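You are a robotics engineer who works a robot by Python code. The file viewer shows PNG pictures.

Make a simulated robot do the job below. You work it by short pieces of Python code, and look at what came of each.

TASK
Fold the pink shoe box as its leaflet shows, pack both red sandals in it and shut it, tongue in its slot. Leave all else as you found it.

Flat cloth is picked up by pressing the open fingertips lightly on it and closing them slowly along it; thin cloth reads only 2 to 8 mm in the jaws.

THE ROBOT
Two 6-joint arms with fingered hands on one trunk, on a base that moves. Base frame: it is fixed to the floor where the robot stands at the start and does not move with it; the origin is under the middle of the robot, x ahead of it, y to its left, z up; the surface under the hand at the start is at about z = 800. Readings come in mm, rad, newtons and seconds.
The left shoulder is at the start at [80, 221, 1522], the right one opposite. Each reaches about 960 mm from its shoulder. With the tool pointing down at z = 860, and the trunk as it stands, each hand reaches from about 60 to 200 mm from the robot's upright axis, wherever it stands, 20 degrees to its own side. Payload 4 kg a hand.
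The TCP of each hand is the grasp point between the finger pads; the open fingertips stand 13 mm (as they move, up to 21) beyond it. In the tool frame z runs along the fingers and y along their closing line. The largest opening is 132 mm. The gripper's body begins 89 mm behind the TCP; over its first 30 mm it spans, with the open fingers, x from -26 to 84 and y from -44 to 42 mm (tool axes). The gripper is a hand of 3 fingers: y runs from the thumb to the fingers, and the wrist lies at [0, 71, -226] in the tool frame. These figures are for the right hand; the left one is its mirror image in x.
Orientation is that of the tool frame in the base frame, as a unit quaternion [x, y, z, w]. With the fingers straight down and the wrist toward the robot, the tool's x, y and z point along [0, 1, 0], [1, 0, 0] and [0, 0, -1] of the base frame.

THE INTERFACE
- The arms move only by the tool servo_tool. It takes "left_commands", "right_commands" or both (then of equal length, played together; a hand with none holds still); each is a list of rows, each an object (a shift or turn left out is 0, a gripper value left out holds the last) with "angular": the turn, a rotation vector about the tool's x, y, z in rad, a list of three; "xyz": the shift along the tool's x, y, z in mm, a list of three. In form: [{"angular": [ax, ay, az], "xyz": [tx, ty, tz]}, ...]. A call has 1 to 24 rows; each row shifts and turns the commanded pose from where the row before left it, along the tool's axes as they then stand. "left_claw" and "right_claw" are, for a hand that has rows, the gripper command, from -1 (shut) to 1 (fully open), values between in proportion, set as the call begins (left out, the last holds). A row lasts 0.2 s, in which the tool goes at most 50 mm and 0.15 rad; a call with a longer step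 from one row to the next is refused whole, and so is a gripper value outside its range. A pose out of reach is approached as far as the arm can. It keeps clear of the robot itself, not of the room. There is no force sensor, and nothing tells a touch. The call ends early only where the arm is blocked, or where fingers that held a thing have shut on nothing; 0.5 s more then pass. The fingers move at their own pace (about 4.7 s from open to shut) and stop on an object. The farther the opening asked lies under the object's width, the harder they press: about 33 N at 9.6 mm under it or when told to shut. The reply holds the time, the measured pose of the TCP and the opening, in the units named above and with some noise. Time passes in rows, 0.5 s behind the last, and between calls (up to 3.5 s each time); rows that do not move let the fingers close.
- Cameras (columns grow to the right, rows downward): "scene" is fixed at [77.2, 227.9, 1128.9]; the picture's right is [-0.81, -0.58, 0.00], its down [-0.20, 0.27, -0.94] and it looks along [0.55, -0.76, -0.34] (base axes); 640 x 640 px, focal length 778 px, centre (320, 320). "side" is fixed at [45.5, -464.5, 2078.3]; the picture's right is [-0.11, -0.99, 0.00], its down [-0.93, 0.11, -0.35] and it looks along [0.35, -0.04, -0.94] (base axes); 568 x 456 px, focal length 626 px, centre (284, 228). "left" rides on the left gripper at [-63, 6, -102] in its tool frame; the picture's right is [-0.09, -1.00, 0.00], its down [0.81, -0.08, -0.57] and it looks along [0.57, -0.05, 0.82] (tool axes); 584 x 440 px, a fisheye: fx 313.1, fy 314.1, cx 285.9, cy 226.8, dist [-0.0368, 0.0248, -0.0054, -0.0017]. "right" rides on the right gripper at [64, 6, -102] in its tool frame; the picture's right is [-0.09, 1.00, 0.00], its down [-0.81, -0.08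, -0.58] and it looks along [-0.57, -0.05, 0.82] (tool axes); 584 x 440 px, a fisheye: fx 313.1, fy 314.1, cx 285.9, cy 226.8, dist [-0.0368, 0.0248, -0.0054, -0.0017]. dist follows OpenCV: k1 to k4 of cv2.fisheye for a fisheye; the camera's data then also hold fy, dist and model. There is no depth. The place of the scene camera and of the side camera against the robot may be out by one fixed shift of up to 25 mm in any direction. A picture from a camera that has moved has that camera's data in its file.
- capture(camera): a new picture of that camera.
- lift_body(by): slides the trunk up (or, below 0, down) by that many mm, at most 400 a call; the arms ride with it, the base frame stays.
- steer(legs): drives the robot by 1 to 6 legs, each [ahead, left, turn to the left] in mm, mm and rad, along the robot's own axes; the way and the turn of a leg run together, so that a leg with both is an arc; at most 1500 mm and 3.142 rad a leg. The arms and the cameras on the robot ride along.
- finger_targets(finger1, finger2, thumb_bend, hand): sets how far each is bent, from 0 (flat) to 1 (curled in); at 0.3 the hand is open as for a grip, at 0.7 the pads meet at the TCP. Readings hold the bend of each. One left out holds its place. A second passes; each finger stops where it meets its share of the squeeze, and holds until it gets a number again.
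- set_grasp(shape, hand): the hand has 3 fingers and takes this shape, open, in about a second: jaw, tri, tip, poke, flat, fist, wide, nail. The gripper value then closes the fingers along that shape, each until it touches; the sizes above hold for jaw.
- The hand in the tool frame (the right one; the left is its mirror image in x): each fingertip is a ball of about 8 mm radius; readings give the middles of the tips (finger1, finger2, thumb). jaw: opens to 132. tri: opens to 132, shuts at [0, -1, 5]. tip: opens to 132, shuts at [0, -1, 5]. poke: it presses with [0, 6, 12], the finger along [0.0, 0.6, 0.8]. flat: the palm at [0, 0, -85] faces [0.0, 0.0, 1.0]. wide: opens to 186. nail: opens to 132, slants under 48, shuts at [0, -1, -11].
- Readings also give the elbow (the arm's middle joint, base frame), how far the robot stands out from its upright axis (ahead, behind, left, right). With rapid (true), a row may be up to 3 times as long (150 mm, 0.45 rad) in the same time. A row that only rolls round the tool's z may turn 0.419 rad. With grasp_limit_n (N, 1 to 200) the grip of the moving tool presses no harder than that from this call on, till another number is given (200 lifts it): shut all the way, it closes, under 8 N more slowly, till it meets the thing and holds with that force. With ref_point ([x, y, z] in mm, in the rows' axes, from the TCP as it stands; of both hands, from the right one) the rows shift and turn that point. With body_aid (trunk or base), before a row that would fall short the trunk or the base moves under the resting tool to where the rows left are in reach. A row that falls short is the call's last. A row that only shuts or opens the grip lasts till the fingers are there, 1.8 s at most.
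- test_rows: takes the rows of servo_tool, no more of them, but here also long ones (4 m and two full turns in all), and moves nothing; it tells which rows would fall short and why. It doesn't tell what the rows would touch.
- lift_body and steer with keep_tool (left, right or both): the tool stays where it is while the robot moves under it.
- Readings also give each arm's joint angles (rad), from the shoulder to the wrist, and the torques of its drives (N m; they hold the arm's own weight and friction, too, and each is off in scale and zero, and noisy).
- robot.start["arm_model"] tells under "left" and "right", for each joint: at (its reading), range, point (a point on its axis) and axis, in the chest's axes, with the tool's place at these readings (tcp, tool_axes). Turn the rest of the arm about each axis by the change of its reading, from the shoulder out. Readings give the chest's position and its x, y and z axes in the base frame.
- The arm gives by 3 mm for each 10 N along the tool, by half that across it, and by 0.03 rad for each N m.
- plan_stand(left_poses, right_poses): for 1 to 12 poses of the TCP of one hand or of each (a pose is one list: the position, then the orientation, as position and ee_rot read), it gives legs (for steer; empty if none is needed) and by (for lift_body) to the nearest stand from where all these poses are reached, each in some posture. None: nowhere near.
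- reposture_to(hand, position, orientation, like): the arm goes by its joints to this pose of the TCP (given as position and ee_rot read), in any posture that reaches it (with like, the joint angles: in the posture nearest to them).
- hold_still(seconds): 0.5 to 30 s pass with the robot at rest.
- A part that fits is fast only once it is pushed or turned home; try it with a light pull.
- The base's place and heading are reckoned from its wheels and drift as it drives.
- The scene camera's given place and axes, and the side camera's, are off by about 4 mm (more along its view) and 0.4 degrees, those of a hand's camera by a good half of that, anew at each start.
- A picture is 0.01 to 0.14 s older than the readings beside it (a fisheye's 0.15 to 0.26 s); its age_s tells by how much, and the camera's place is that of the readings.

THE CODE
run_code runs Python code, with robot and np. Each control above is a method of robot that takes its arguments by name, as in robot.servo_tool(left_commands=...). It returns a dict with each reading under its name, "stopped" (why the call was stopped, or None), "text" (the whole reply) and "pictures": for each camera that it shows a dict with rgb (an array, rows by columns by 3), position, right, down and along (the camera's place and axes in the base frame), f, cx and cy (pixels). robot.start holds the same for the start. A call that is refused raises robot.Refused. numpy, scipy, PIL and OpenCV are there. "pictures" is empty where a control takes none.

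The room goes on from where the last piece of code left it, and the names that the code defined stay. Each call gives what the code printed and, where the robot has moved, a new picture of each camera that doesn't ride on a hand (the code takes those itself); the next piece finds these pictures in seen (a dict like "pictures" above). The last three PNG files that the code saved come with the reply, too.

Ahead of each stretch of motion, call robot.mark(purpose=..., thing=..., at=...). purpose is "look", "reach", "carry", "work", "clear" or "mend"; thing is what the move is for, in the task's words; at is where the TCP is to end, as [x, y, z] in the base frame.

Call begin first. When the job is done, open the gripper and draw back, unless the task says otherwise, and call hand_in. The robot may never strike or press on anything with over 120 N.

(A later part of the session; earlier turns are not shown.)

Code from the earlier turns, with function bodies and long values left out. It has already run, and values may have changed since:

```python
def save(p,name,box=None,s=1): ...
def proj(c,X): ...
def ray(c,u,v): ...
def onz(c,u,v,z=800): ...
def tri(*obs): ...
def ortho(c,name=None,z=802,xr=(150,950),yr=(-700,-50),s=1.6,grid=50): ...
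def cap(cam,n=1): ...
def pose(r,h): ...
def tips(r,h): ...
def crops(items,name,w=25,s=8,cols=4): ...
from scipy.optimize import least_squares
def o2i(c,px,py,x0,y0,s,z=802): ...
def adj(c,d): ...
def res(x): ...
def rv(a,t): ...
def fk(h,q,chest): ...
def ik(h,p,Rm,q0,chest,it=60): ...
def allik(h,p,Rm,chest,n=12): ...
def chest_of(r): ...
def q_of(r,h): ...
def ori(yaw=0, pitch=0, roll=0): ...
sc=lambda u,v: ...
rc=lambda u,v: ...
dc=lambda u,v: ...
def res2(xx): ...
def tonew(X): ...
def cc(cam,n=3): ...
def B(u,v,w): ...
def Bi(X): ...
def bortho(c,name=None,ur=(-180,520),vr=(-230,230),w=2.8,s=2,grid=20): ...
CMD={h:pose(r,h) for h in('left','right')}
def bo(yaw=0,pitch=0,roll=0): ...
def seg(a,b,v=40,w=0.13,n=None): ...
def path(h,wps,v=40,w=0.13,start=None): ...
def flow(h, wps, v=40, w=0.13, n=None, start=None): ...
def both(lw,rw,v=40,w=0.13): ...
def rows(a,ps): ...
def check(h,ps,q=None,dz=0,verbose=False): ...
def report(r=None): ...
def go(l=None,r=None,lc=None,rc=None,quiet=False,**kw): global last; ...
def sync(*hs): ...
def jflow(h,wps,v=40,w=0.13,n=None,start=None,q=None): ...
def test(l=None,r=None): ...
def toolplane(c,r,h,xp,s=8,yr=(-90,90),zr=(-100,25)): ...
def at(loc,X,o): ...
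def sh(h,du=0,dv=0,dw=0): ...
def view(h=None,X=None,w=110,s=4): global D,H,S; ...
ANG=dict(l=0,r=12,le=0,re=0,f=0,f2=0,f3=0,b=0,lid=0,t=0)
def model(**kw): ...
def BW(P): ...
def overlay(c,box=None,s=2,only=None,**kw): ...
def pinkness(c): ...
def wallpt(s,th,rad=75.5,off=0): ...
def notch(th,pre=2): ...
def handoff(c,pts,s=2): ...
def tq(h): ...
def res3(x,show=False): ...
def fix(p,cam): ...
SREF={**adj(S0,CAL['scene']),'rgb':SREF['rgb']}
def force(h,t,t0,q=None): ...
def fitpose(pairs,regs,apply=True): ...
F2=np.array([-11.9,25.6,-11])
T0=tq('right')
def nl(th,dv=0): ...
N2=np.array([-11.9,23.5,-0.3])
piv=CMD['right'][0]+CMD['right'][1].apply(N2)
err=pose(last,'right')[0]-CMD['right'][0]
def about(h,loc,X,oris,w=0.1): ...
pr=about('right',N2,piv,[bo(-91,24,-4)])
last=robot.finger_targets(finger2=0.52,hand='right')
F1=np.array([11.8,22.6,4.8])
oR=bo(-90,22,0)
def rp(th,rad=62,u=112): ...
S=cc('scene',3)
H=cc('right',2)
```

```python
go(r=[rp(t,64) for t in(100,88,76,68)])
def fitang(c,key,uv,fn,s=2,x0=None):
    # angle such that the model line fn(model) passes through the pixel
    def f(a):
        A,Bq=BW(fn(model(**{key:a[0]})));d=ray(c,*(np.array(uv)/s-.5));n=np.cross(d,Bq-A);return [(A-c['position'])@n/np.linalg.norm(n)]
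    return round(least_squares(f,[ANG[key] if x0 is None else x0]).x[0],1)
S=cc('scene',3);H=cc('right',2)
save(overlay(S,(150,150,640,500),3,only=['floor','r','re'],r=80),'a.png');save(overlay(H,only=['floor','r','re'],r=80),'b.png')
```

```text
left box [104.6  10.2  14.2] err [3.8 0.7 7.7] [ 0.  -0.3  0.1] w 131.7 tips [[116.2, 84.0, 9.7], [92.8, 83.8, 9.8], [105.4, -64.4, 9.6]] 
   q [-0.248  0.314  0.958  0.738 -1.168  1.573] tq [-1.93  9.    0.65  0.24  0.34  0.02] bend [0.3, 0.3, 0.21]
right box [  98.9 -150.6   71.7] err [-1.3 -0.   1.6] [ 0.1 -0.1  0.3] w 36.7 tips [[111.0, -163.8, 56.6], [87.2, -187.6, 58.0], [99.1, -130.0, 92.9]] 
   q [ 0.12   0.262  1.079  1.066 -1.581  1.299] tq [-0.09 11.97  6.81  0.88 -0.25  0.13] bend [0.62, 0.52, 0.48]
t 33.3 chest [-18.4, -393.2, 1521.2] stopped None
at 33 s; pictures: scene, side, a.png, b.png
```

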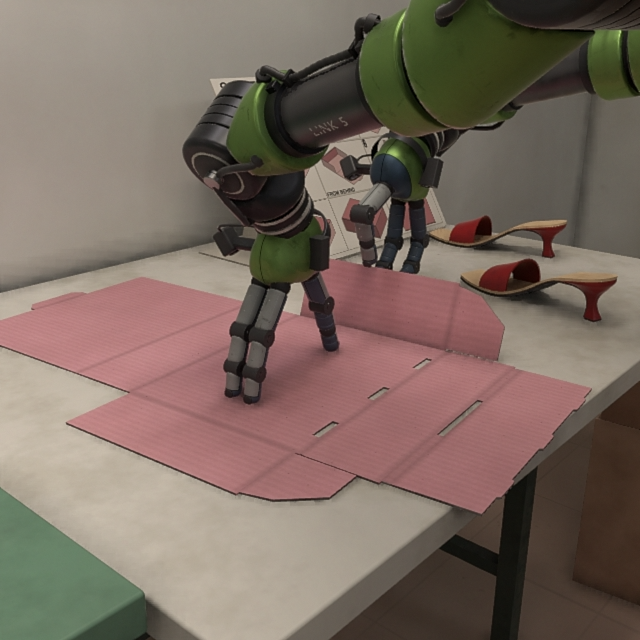

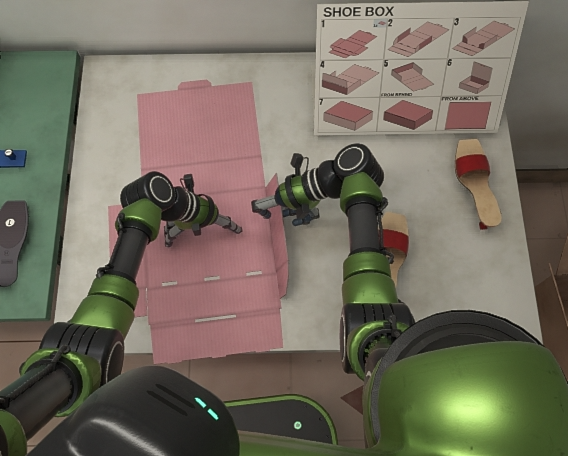

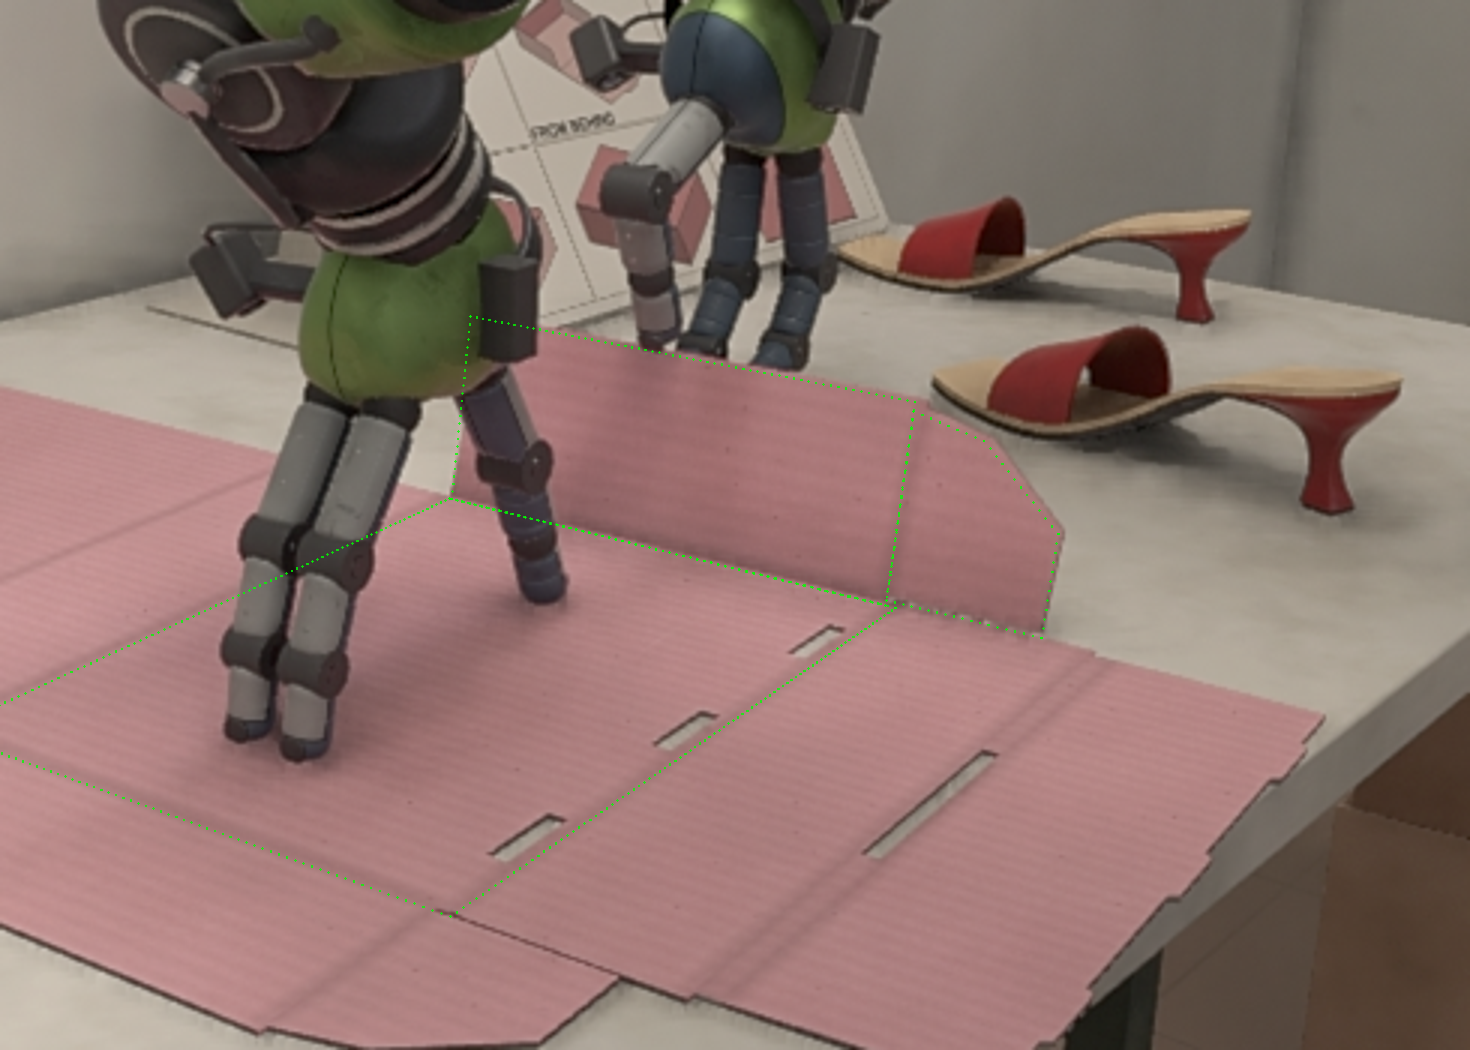

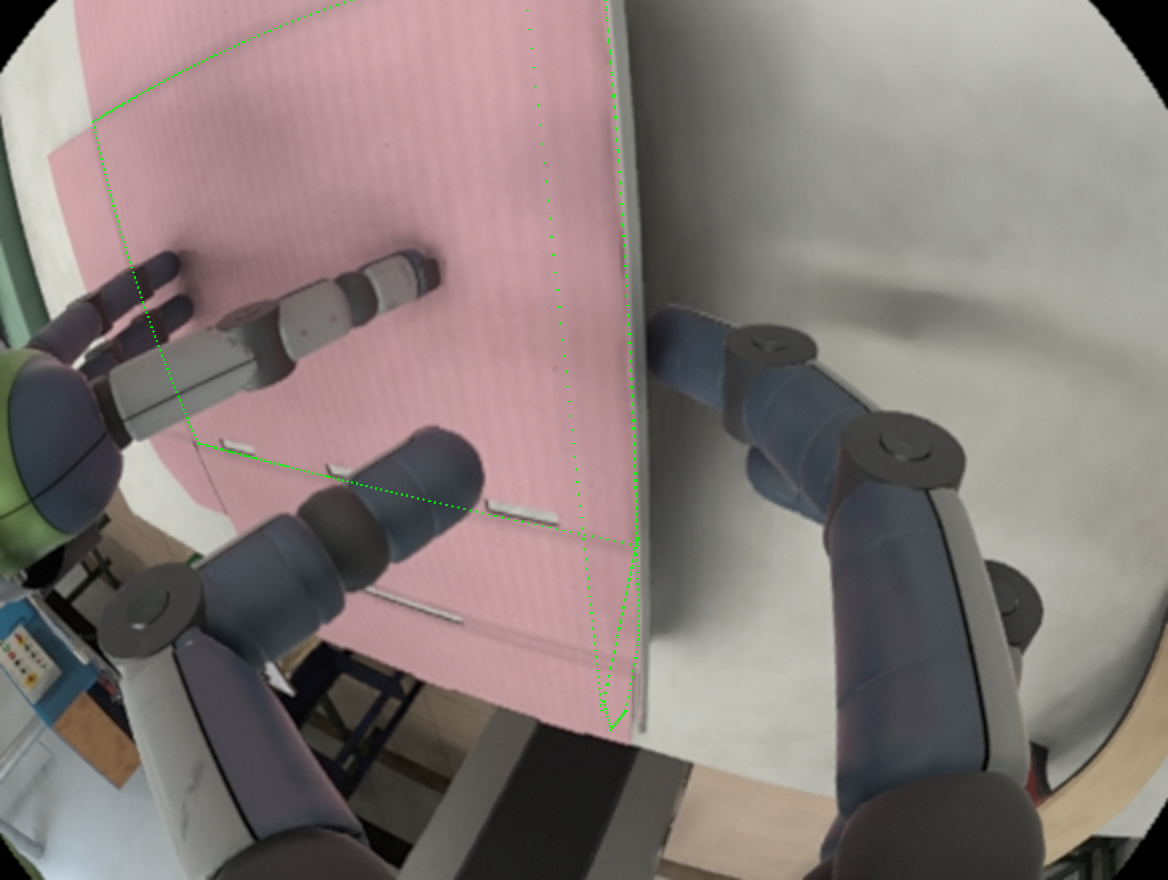

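```python
top=lambda k:(lambda M:M[k][2:4])
print(fitang(H,'r',(632,250),top('r'),x0=70))
go(r=[rp(t,66) for t in(58,48)])
S=cc('scene',3);H=cc('right',2)
save(overlay(S,(150,150,640,500),3,only=['floor','r','re'],r=65),'a.png');save(overlay(H,only=['floor','r','re'],r=65),'b.png')
```

```text
70.4
left box [104.6   9.8  13.8] err [3.8 0.3 7.3] [ 0.3 -0.3  0.2] w 131.5 tips [[116.1, 83.6, 9.7], [92.7, 83.4, 9.9], [104.8, -66.2, 9.3]] 
   q [-0.25   0.316  0.956  0.733 -1.166  1.576] tq [-1.36  8.3   1.2   0.22  0.32  0.04] bend [0.3, 0.3, 0.3]
right box [  99.1 -170.3   55.4] err [-1.1 -1.3 -1.7] [ 0.1 -0.1  0.3] w 34.6 tips [[110.8, -182.0, 40.7], [87.5, -203.7, 36.4], [99.3, -149.7, 76.6]] 
   q [ 0.162  0.291  0.991  1.054 -1.588  1.227] tq [ 0.15 12.35  6.4   0.78 -0.12  0.11] bend [0.63, 0.52, 0.48]
t 35.3 chest [-18.2, -393.4, 1521.2] stopped None
at 35 s; pictures: scene, side, a.png, b.png
```

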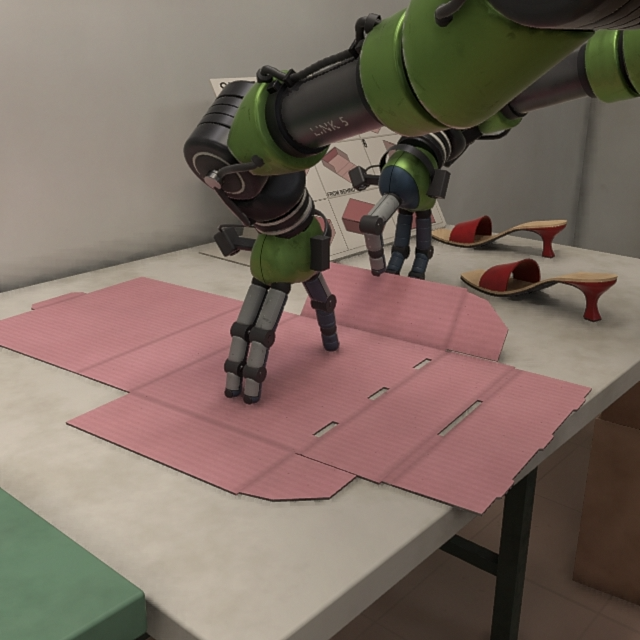

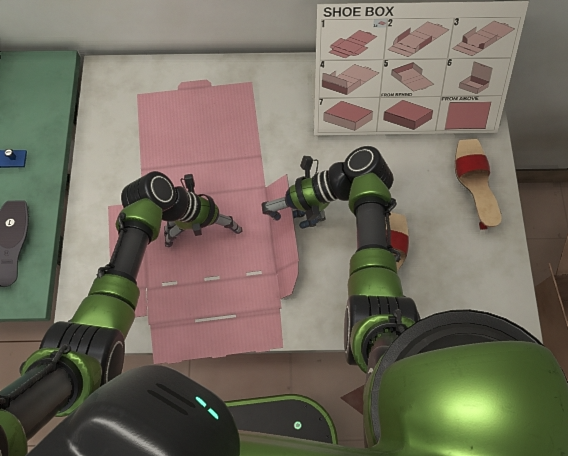

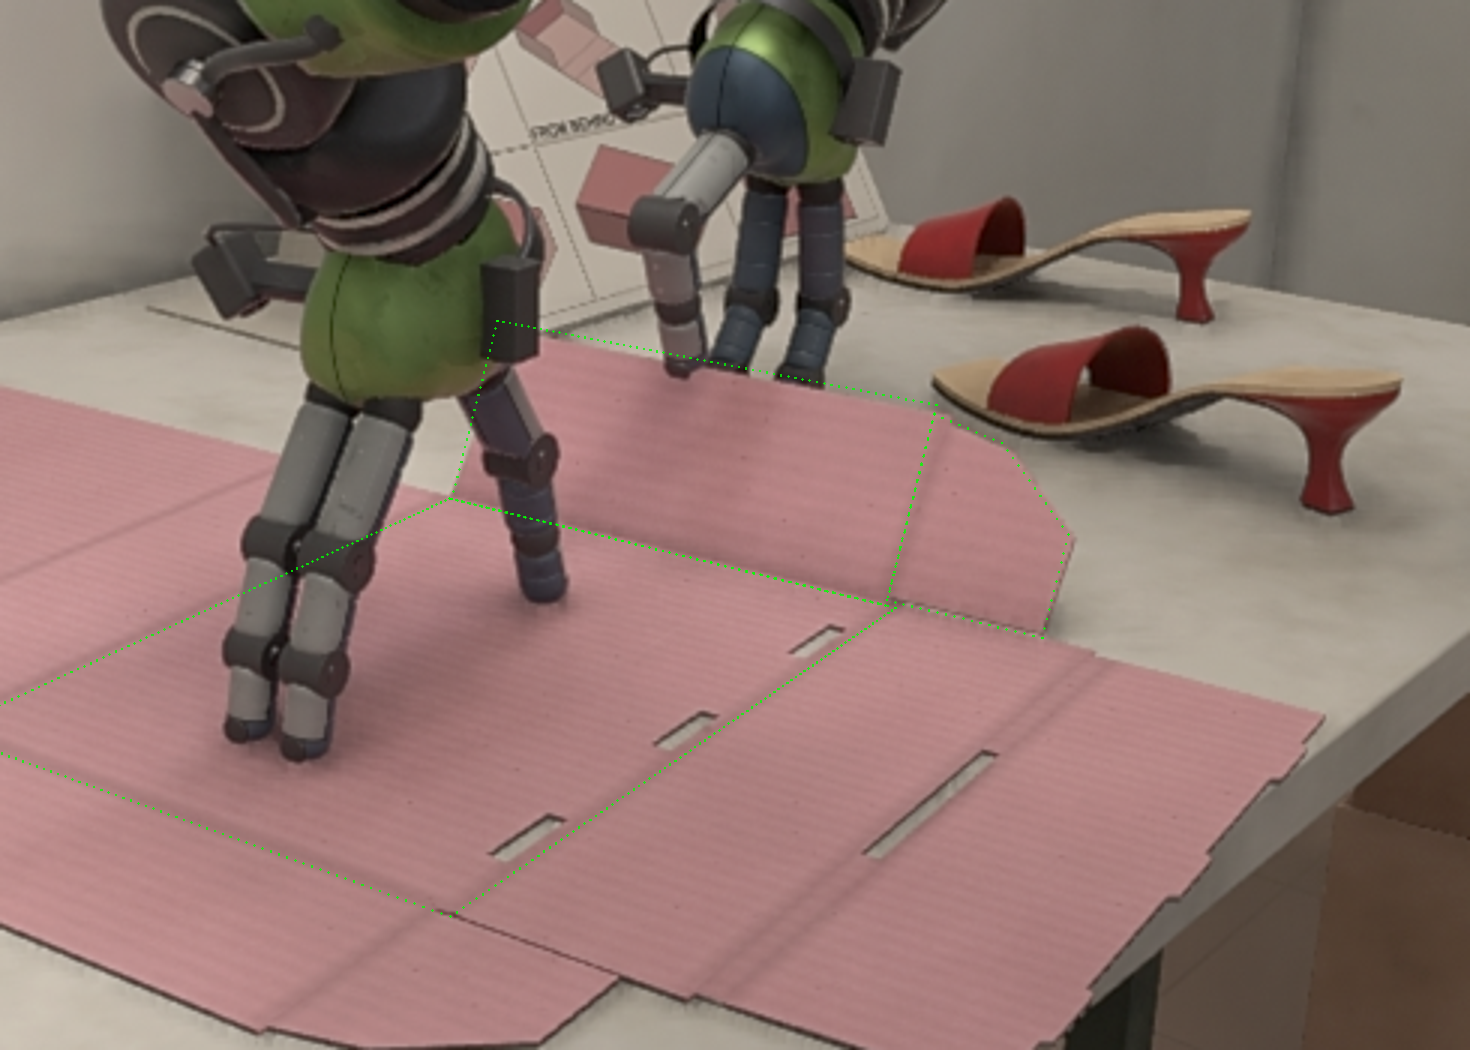

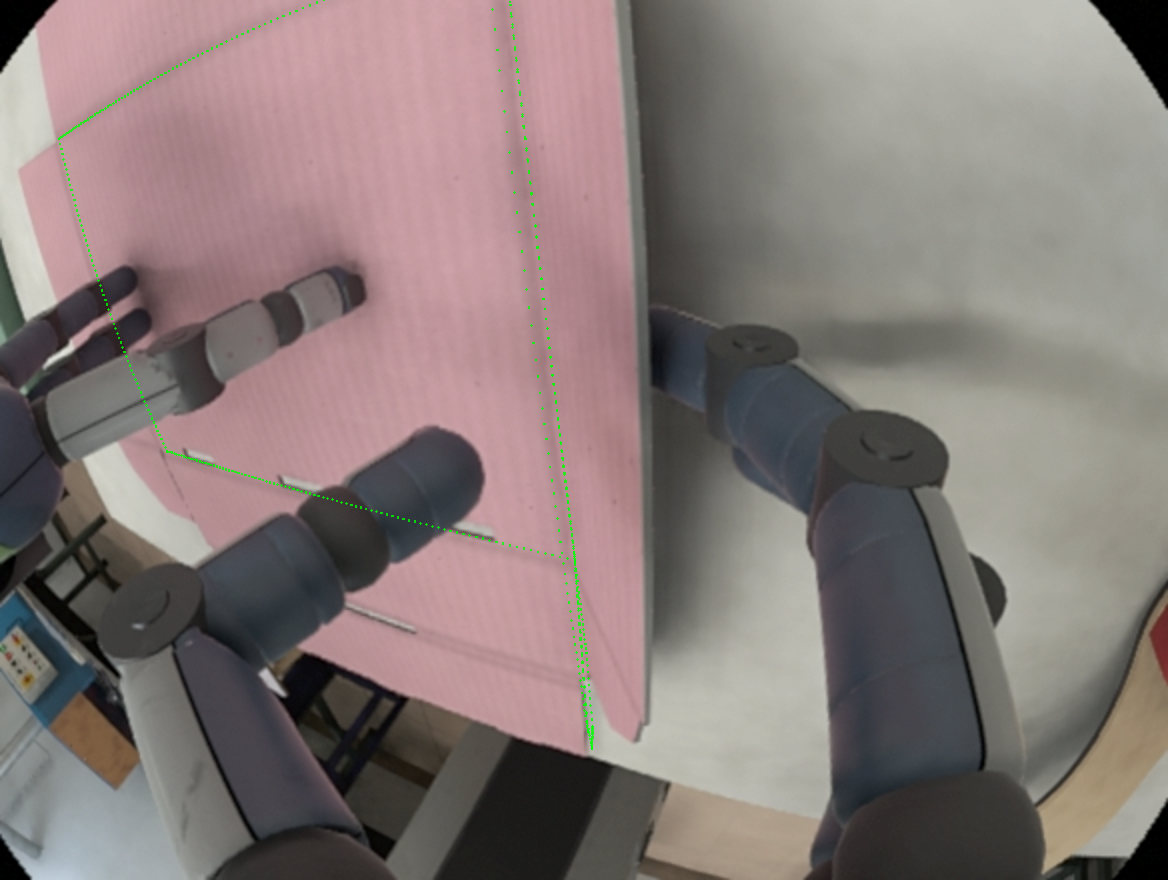

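```python
print(fitang(H,'r',(640,250),top('r'),x0=50))
go(r=[rp(t,66) for t in(38,27)])
S=cc('scene',3);H=cc('right',2)
save(overlay(S,(150,150,640,500),3,only=['floor','r','re'],r=40),'a.png');save(overlay(H,only=['floor','r','re'],r=40),'b.png')
```

```text
51.3
left box [104.6  10.   14. ] err [3.8 0.5 7.5] [ 0.1 -0.2  0.1] w 132.2 tips [[116.2, 83.8, 9.6], [92.8, 83.6, 9.8], [104.6, -66.0, 9.8]] 
   q [-0.25   0.314  0.958  0.735 -1.166  1.574] tq [-1.43  7.96  2.06  0.49  0.39 -0.04] bend [0.3, 0.3, 0.27]
right box [ 100.2 -182.4   35.3] err [-0.  -1.5 -0.6] [ 0.3 -0.1  0.3] w 34.6 tips [[111.8, -194.1, 20.6], [88.6, -215.8, 16.2], [100.3, -161.9, 56.5]] 
   q [ 0.187  0.34   0.85   1.047 -1.564  1.138] tq [ 0.62 13.25  5.96  0.69 -0.11  0.05] bend [0.63, 0.52, 0.48]
t 36.2 chest [-18.1, -393.5, 1521.2] stopped None
at 36 s; pictures: scene, side, a.png, b.png
```

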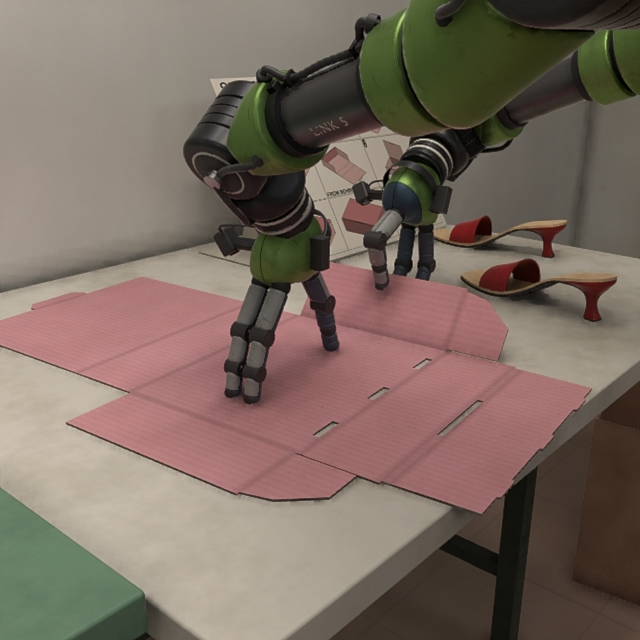

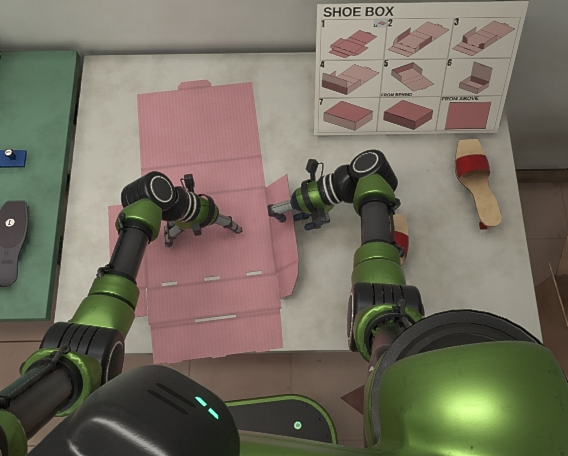

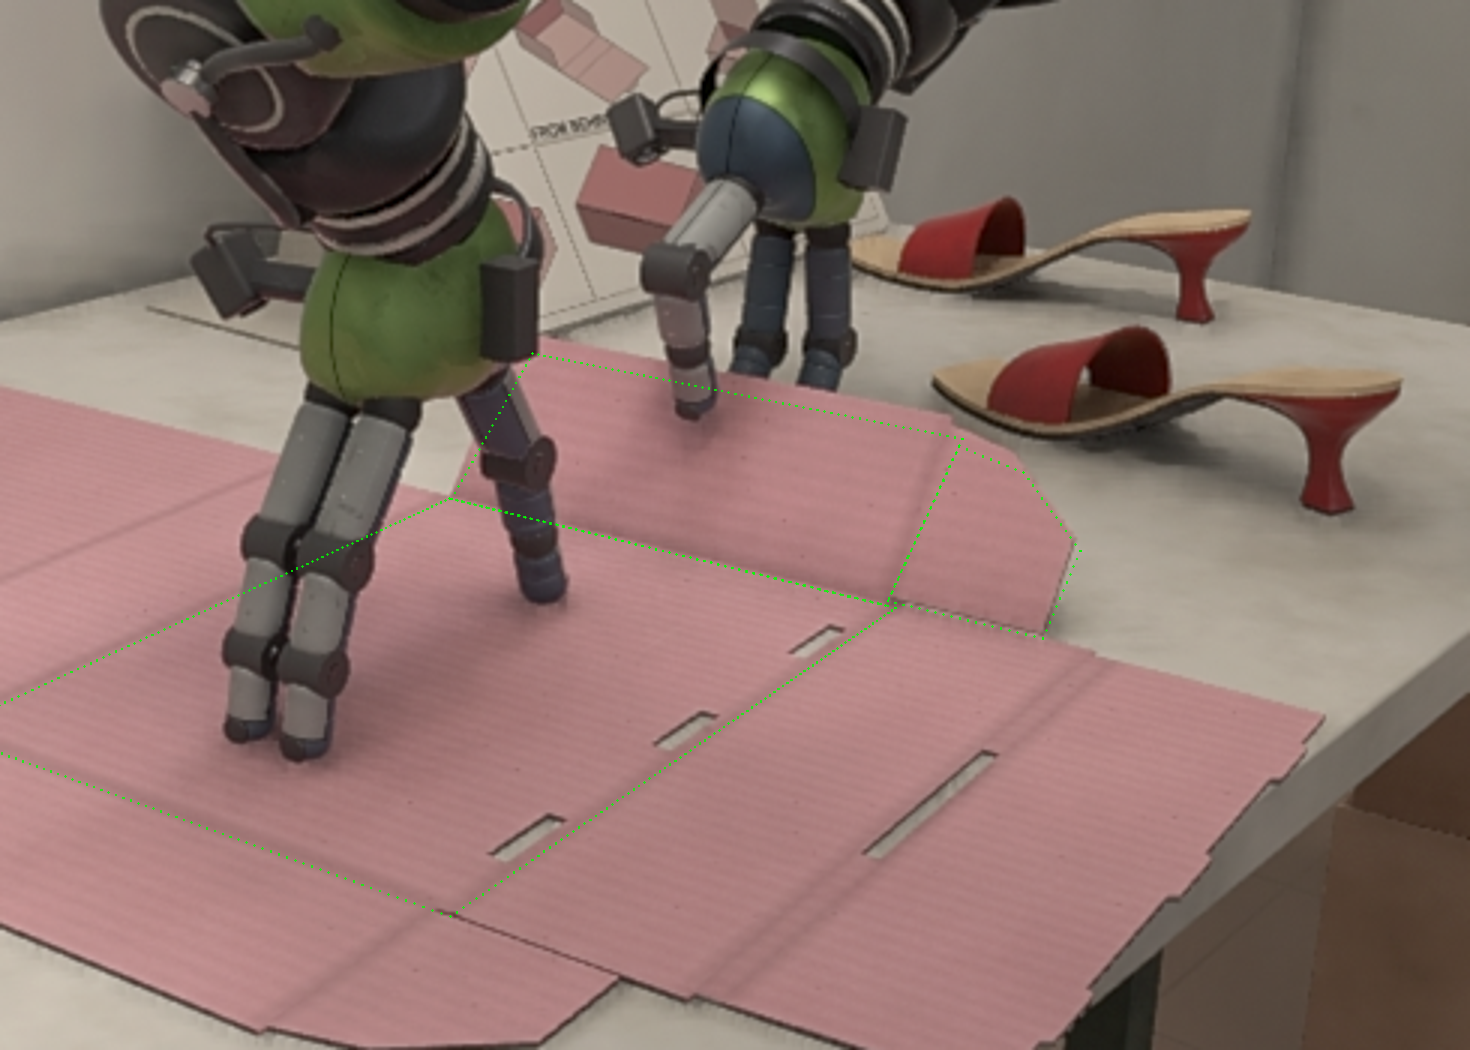

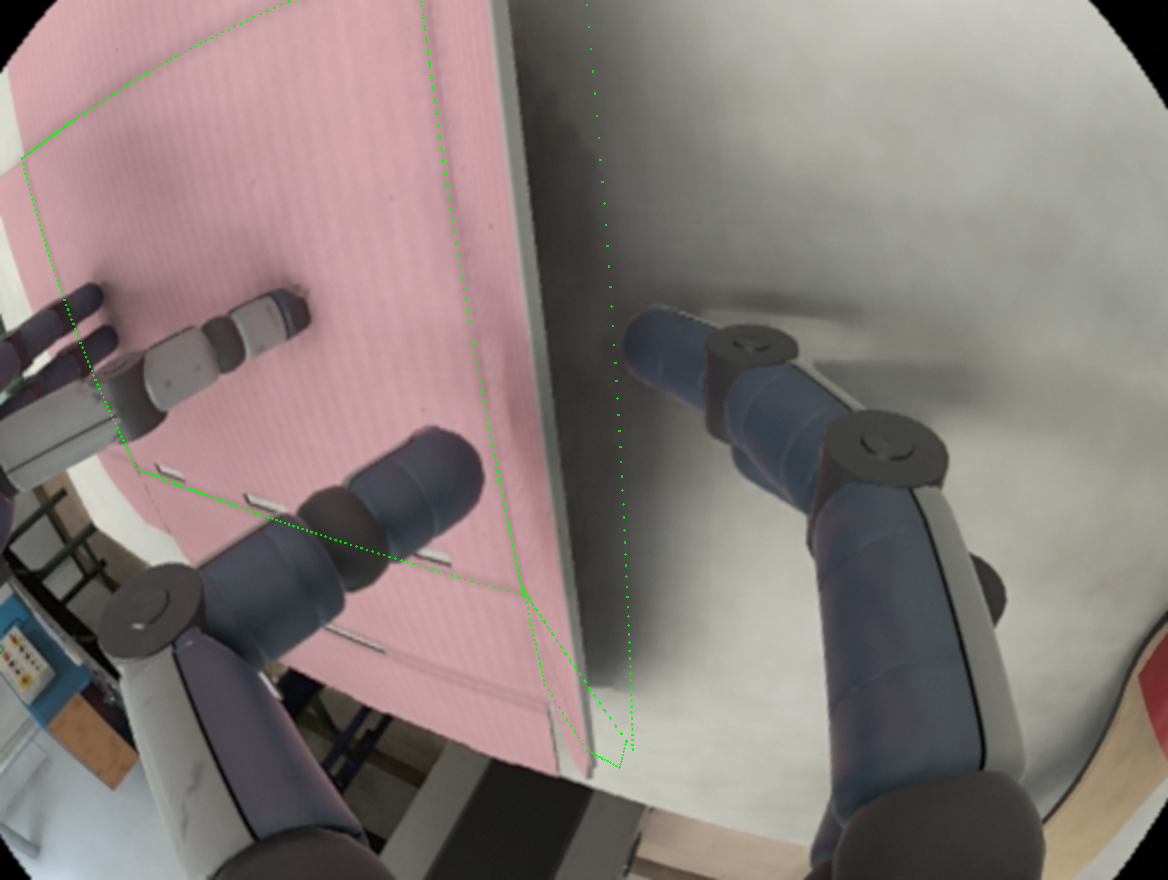

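```python
print(fitang(H,'r',(528,250),top('r'),x0=50))
def rp(th,rad=62,u=112,o=None): return at(F1,B(*(wallpt(-1,th,rad,9.4)+[u,0,0])),o or bo(-90,np.interp(th,[60,150],[22,28]),np.interp(th,[60,150],[0,5])))
robot.mark(purpose='work',thing='pink shoe box, right side wall',at=rp(152)[0].tolist())
pl=[sh('left',0,0,13),sh('left',0,22,17),sh('left',0,42,13),sh('left',0,42,6),sh('left',0,42,2)]
pr=[CMD['right']]*3+[rp(36,65),rp(46,64)]+[rp(t) for t in np.linspace(58,152,9)]
check('right',pr)
go(pl,pr)
S=cc('scene',3);H=cc('right',2);fitpose([(S,SREF)],[((-10,25),(-120,120)),((-170,-60),(-150,150))])
save(overlay(S,(150,150,640,500),3,only=['floor','r','re'],r=150),'a.png');save(overlay(H,only=['floor','r','re'],r=150),'b.png')
```

```text
48.7
right 14 bad [] 
  min [-0.02  0.23  0.83  1.05 -1.57  1.14] max [ 0.19  0.35  1.1   1.23 -1.38  1.31] end [-0.02  0.24  0.99  1.23 -1.38  1.2 ] step [0.02 0.02 0.06 0.02 0.03 0.04]
left box [104.9  50.9  13.3] err [ 4.1 -0.6  4.8] [-0.6 -0.3  0.2] w 131.2 tips [[115.6, 127.9, 8.5], [91.6, 128.8, 8.3], [105.5, -20.7, 9.4]] 
   q [-0.152  0.288  0.991  0.745 -1.23   1.503] tq [-2.56  8.64  2.29  0.57 -0.35  0.05] bend [0.27, 0.26, 0.31]
right box [ 99.9 -78.5  61.5] err [  0.2 -10.    8.8] [-1.  -0.5 -0.1] w 35.6 tips [[113.2, -91.3, 47.7], [88.8, -109.7, 38.8], [99.1, -59.8, 84.3]] 
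   q [-0.01   0.22   1.059  1.203 -1.393  1.236] tq [-8.09  3.7   0.63  1.   -0.01  0.06] bend [0.63, 0.52, 0.48]
t 39.5 chest [-20.5, -395.8, 1521.6] stopped None
pose [ 414.13 -362.79    1.79] moved [1.73 6.89 0.55] rms 0.0111
at 40 s; pictures: scene, side, a.png, b.png
```

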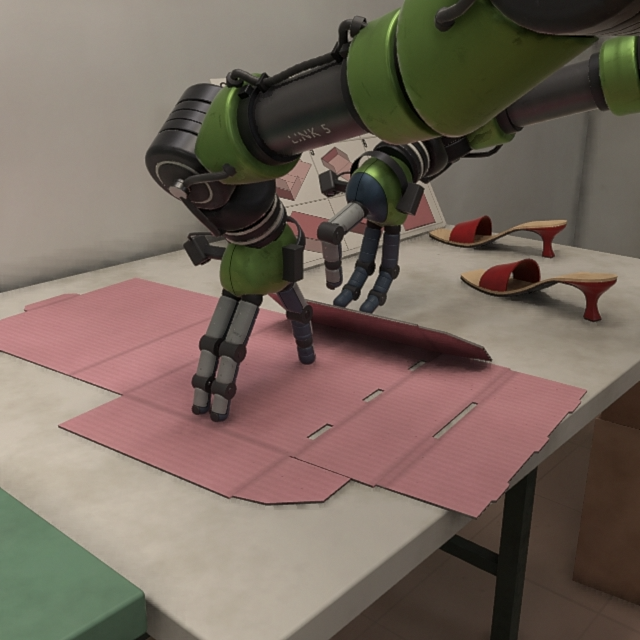

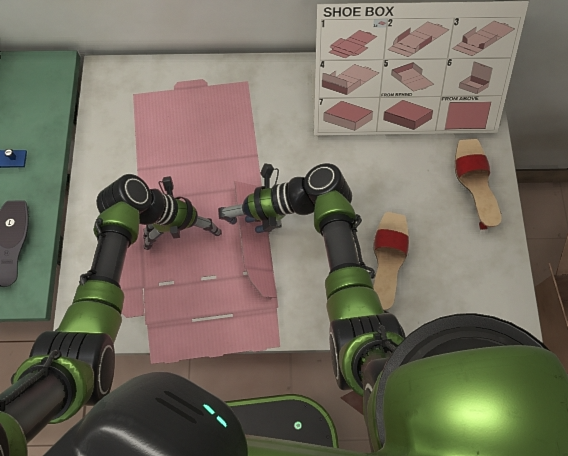

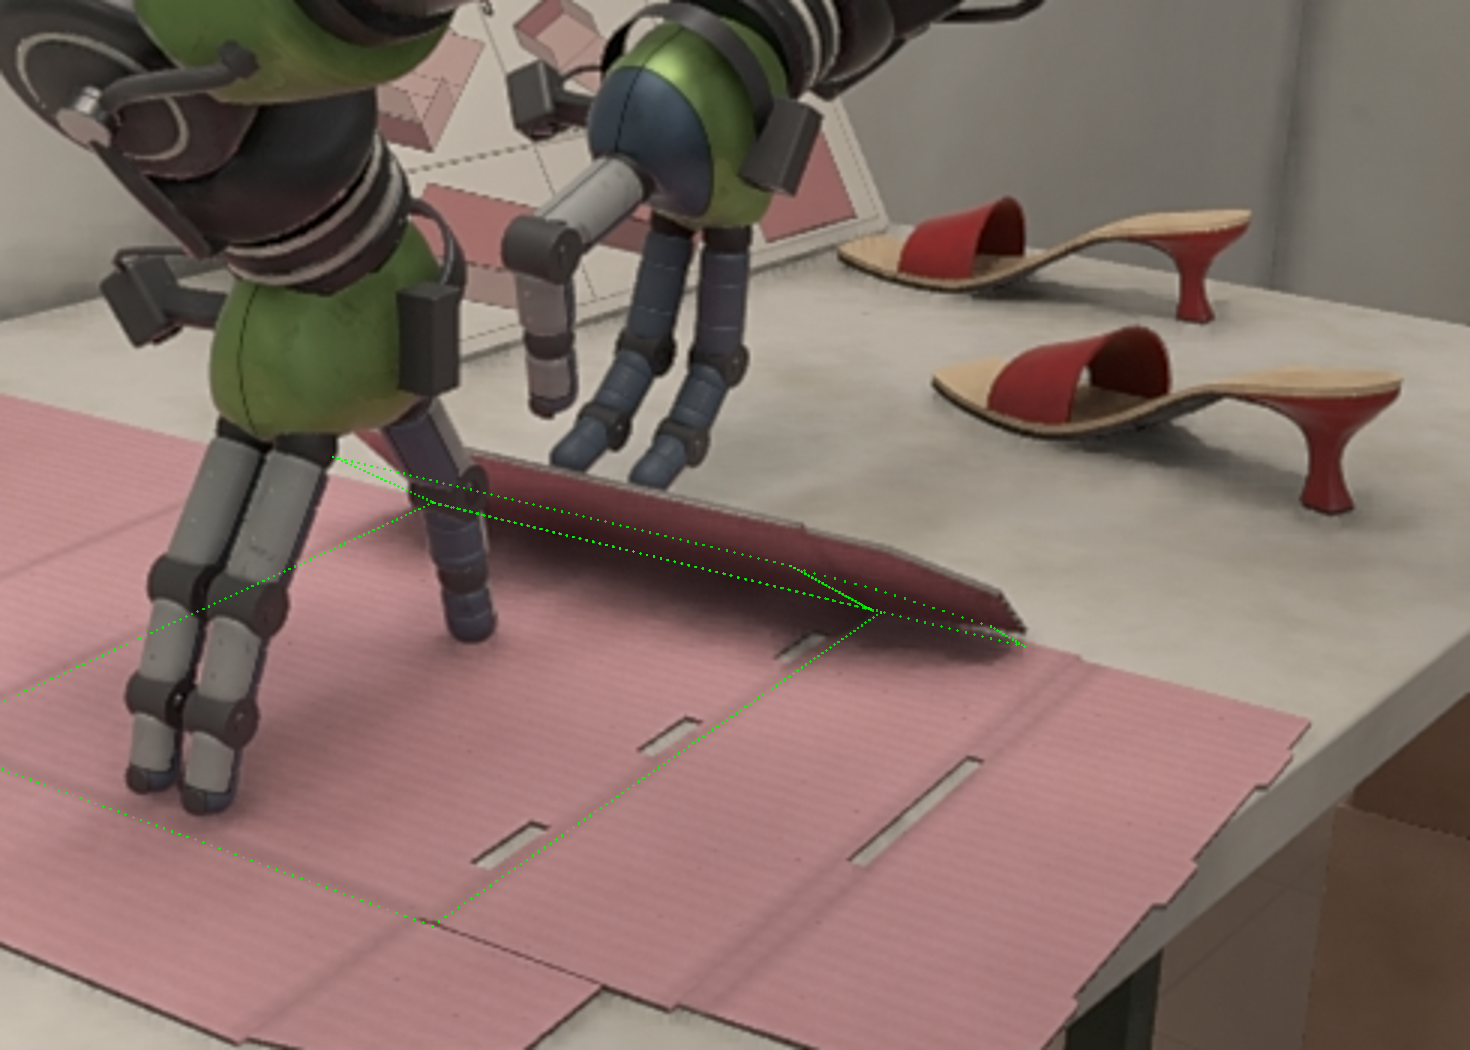

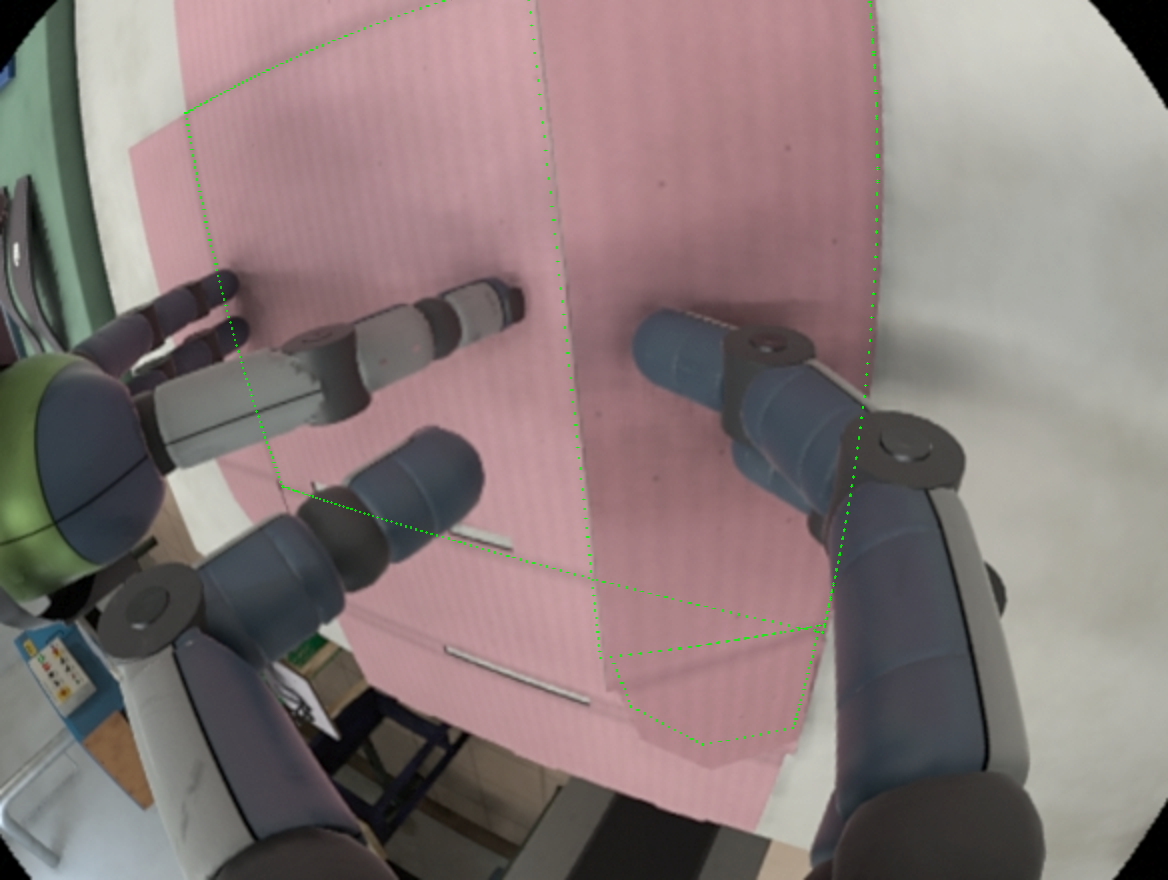

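```python
print(fitang(S,'r',(450+700,450+500),top('r'),s=3,x0=140))
go(r=[rp(t,64) for t in(130,112,94,76,60)])
S=cc('scene',3);H=cc('right',2);fitpose([(S,SREF)],[((-10,25),(-120,120)),((-170,-60),(-150,150))])
save(overlay(S,(150,150,640,500),3,only=['floor','r','re'],r=75),'a.png');save(overlay(H,only=['floor','r','re'],r=75),'b.png')
```

```text
138.4
left box [102.9  45.8  13.7] err [3.6 1.7 5.2] [ 0.3 -0.2  0.2] w 132.0 tips [[114.1, 120.4, 9.3], [90.7, 121.1, 8.6], [102.6, -31.7, 9.1]] 
   q [-0.159  0.283  1.004  0.728 -1.234  1.52 ] tq [-1.81 10.55  2.31  0.67  0.42  0.07] bend [0.3, 0.29, 0.23]
right box [ 101.8 -160.5   65.6] err [ 1.7 -2.4  0.6] [ 0.2 -0.3  0.3] w 34.7 tips [[113.4, -171.5, 51.2], [90.3, -193.9, 46.6], [101.9, -139.9, 86.8]] 
   q [ 0.124  0.29   1.019  1.065 -1.576  1.267] tq [-0.34 12.53  6.34  0.69  0.04  0.14] bend [0.64, 0.52, 0.48]
t 41.2 chest [-17.1, -392.9, 1521.7] stopped None
pose [ 414.27 -363.72    1.73] moved [ 0.14 -0.94 -0.06] rms 0.0096
at 41 s; pictures: scene, side, a.png, b.png
```

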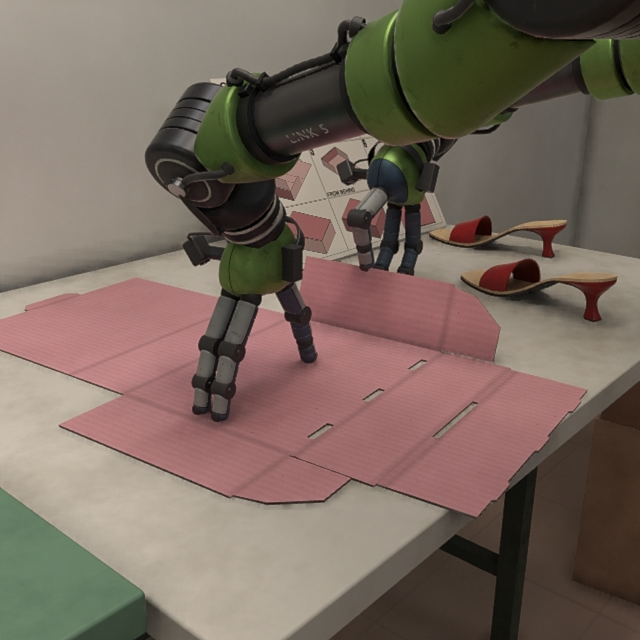

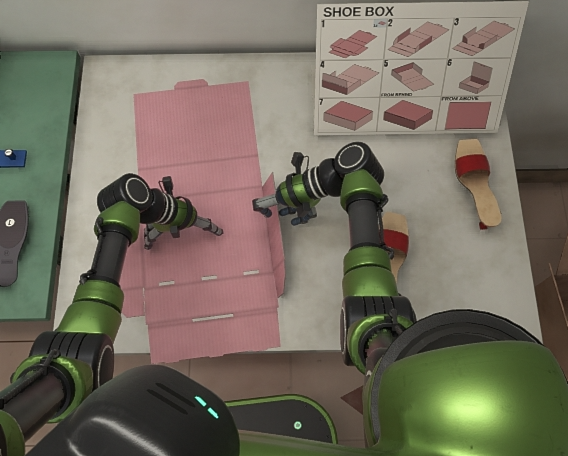

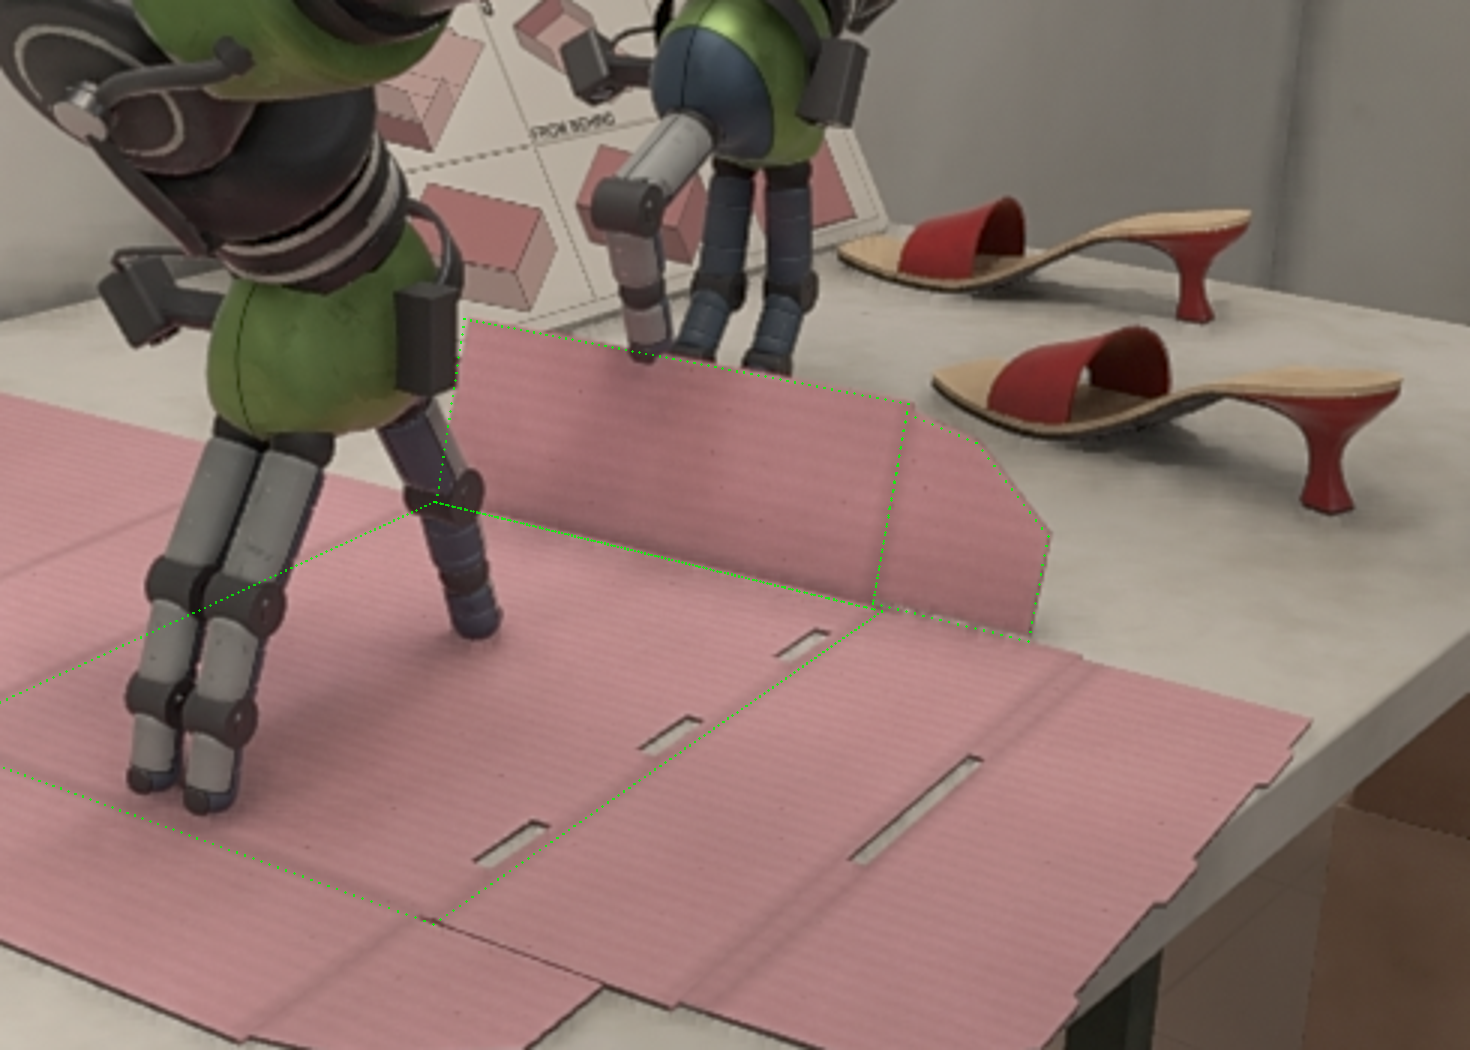

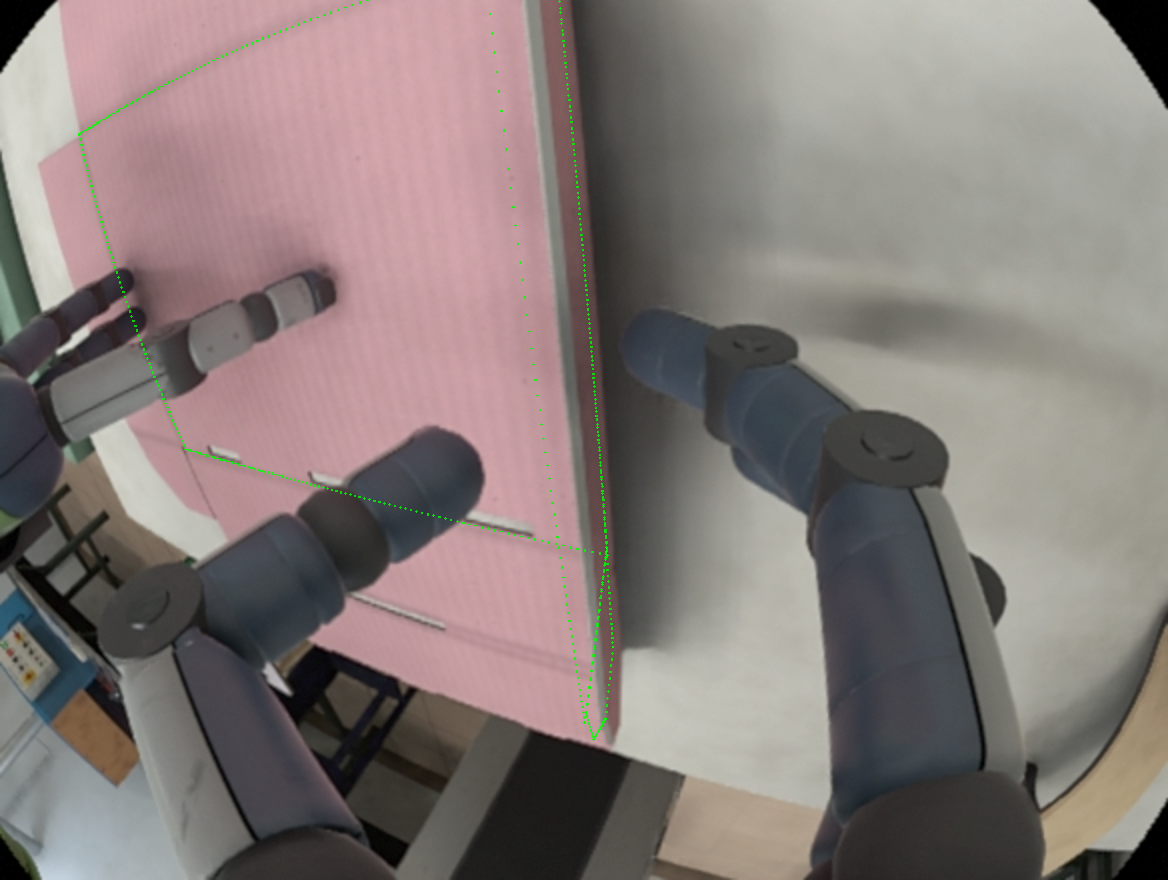

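```python
import re
ANG['r']=fitang(H,'r',(555,250),top('r'),x0=70);print(ANG['r'])
def truecmd(h):
    E=[]
    for d in([0,0,0],[.33,.33,.33],[-.33,-.33,-.33]):
        t=robot.test_rows(**{h+'_commands':[dict(xyz=d)]})['text'];T=np.array(eval(t.split('(base frame): ')[1].split('\n')[0]))
        E.append(T-CMD[h][1].apply(np.array(last[h+'_fingertips'])+d))
    return np.vstack(E).mean(0)
def resync(*hs):
    for h in hs:
        c=truecmd(h);print(h,'cmd-mine',(c-CMD[h][0]).round(1),'meas-cmd',(pose(last,h)[0]-c).round(1));CMD[h]=(c,CMD[h][1])
resync('left','right')
M=np.array([-1,1,1]);oL=bo(104,20,-6)
pr=flow('right',[(B(102,-163,105),bo(-90,15)),(B(102,-100,108),bo(-90,3)),(B(102,-45,85),bo(-90,0)),(B(102,-42,22),bo(-90,0))],v=32)
pl=flow('left',[(B(100,60,45),None),at(F2*M,B(80,200,38),oL),at(F2*M,B(78,226,16),oL)],n=len(pr))
check('left',pl);check('right',pr)
if test(pl,pr):
    robot.mark(purpose='reach',thing='pink shoe box, left side wall',at=pl[-1][0].tolist())
    go(pl[:2],pr[:2],quiet=True)
    last=robot.set_grasp(shape='nail',hand='left')
    go(pl[2:]+[pl[-1]]*4,pr[2:],lc=36,rc=132)
    resync('left','right');view('left');fitpose([(S,SREF)],[((-10,25),(-120,120)),((-170,-60),(-150,150))])
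```

```text
70.7
left cmd-mine [ 1.5 -0.1 -1.4] meas-cmd [2.1 1.8 6.6]
right cmd-mine [-0.6 -1.2 -0.3] meas-cmd [ 2.3 -1.3  0.9]
left 8 bad [] 
  min [-0.13  0.14  1.01  0.76 -1.39  1.13] max [ 0.35  0.24  1.22  1.08 -1.27  1.54] end [ 0.35  0.19  1.01  1.08 -1.39  1.13] step [0.08 0.05 0.11 0.07 0.03 0.08]
right 8 bad [] 
  min [-0.29  0.22  0.93  0.69 -1.61  1.39] max [ 0.11  0.35  1.34  1.   -1.17  1.72] end [-0.29  0.35  0.93  0.74 -1.17  1.58] step [0.1  0.04 0.15 0.11 0.08 0.11]
every row is in reach
left box [ 97.7 201.9  16.5] err [ 0.5 -0.7  0.9] [ 0.1 -0.1  0.2] w 35.3 tips [[101.1, 232.1, 18.9], [78.1, 225.7, 16.3], [101.0, 181.2, 37.0]] 
   q [ 0.358  0.178  1.037  1.079 -1.395  1.141] tq [-0.46 16.    7.28  0.95  0.09  0.03] bend [0.63, 0.63, 0.48]
right box [100.4 -43.   22.7] err [-1.6 -1.   0.7] [-0.1 -0.   0.5] w 131.5 tips [[112.7, -117.1, 16.0], [89.6, -117.2, 17.7], [100.5, 31.5, 18.4]] 
   q [-0.297  0.328  0.969  0.73  -1.189  1.595] tq [ 0.44 13.68  6.38  0.52  0.03  0.09] bend [0.3, 0.3, 0.29]
t 46.6 chest [-16.2, -392.3, 1520.9] stopped None
left cmd-mine [-0.1  0.   0.3] meas-cmd [ 0.6 -0.7  0.5]
right cmd-mine [-0.8  0.3  0.4] meas-cmd [-0.8 -1.4  0.3]
pose [ 413.42 -366.74    2.15] moved [-0.85 -3.02  0.42] rms 0.0083
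at 47 s; pictures: scene, side, a.png
```

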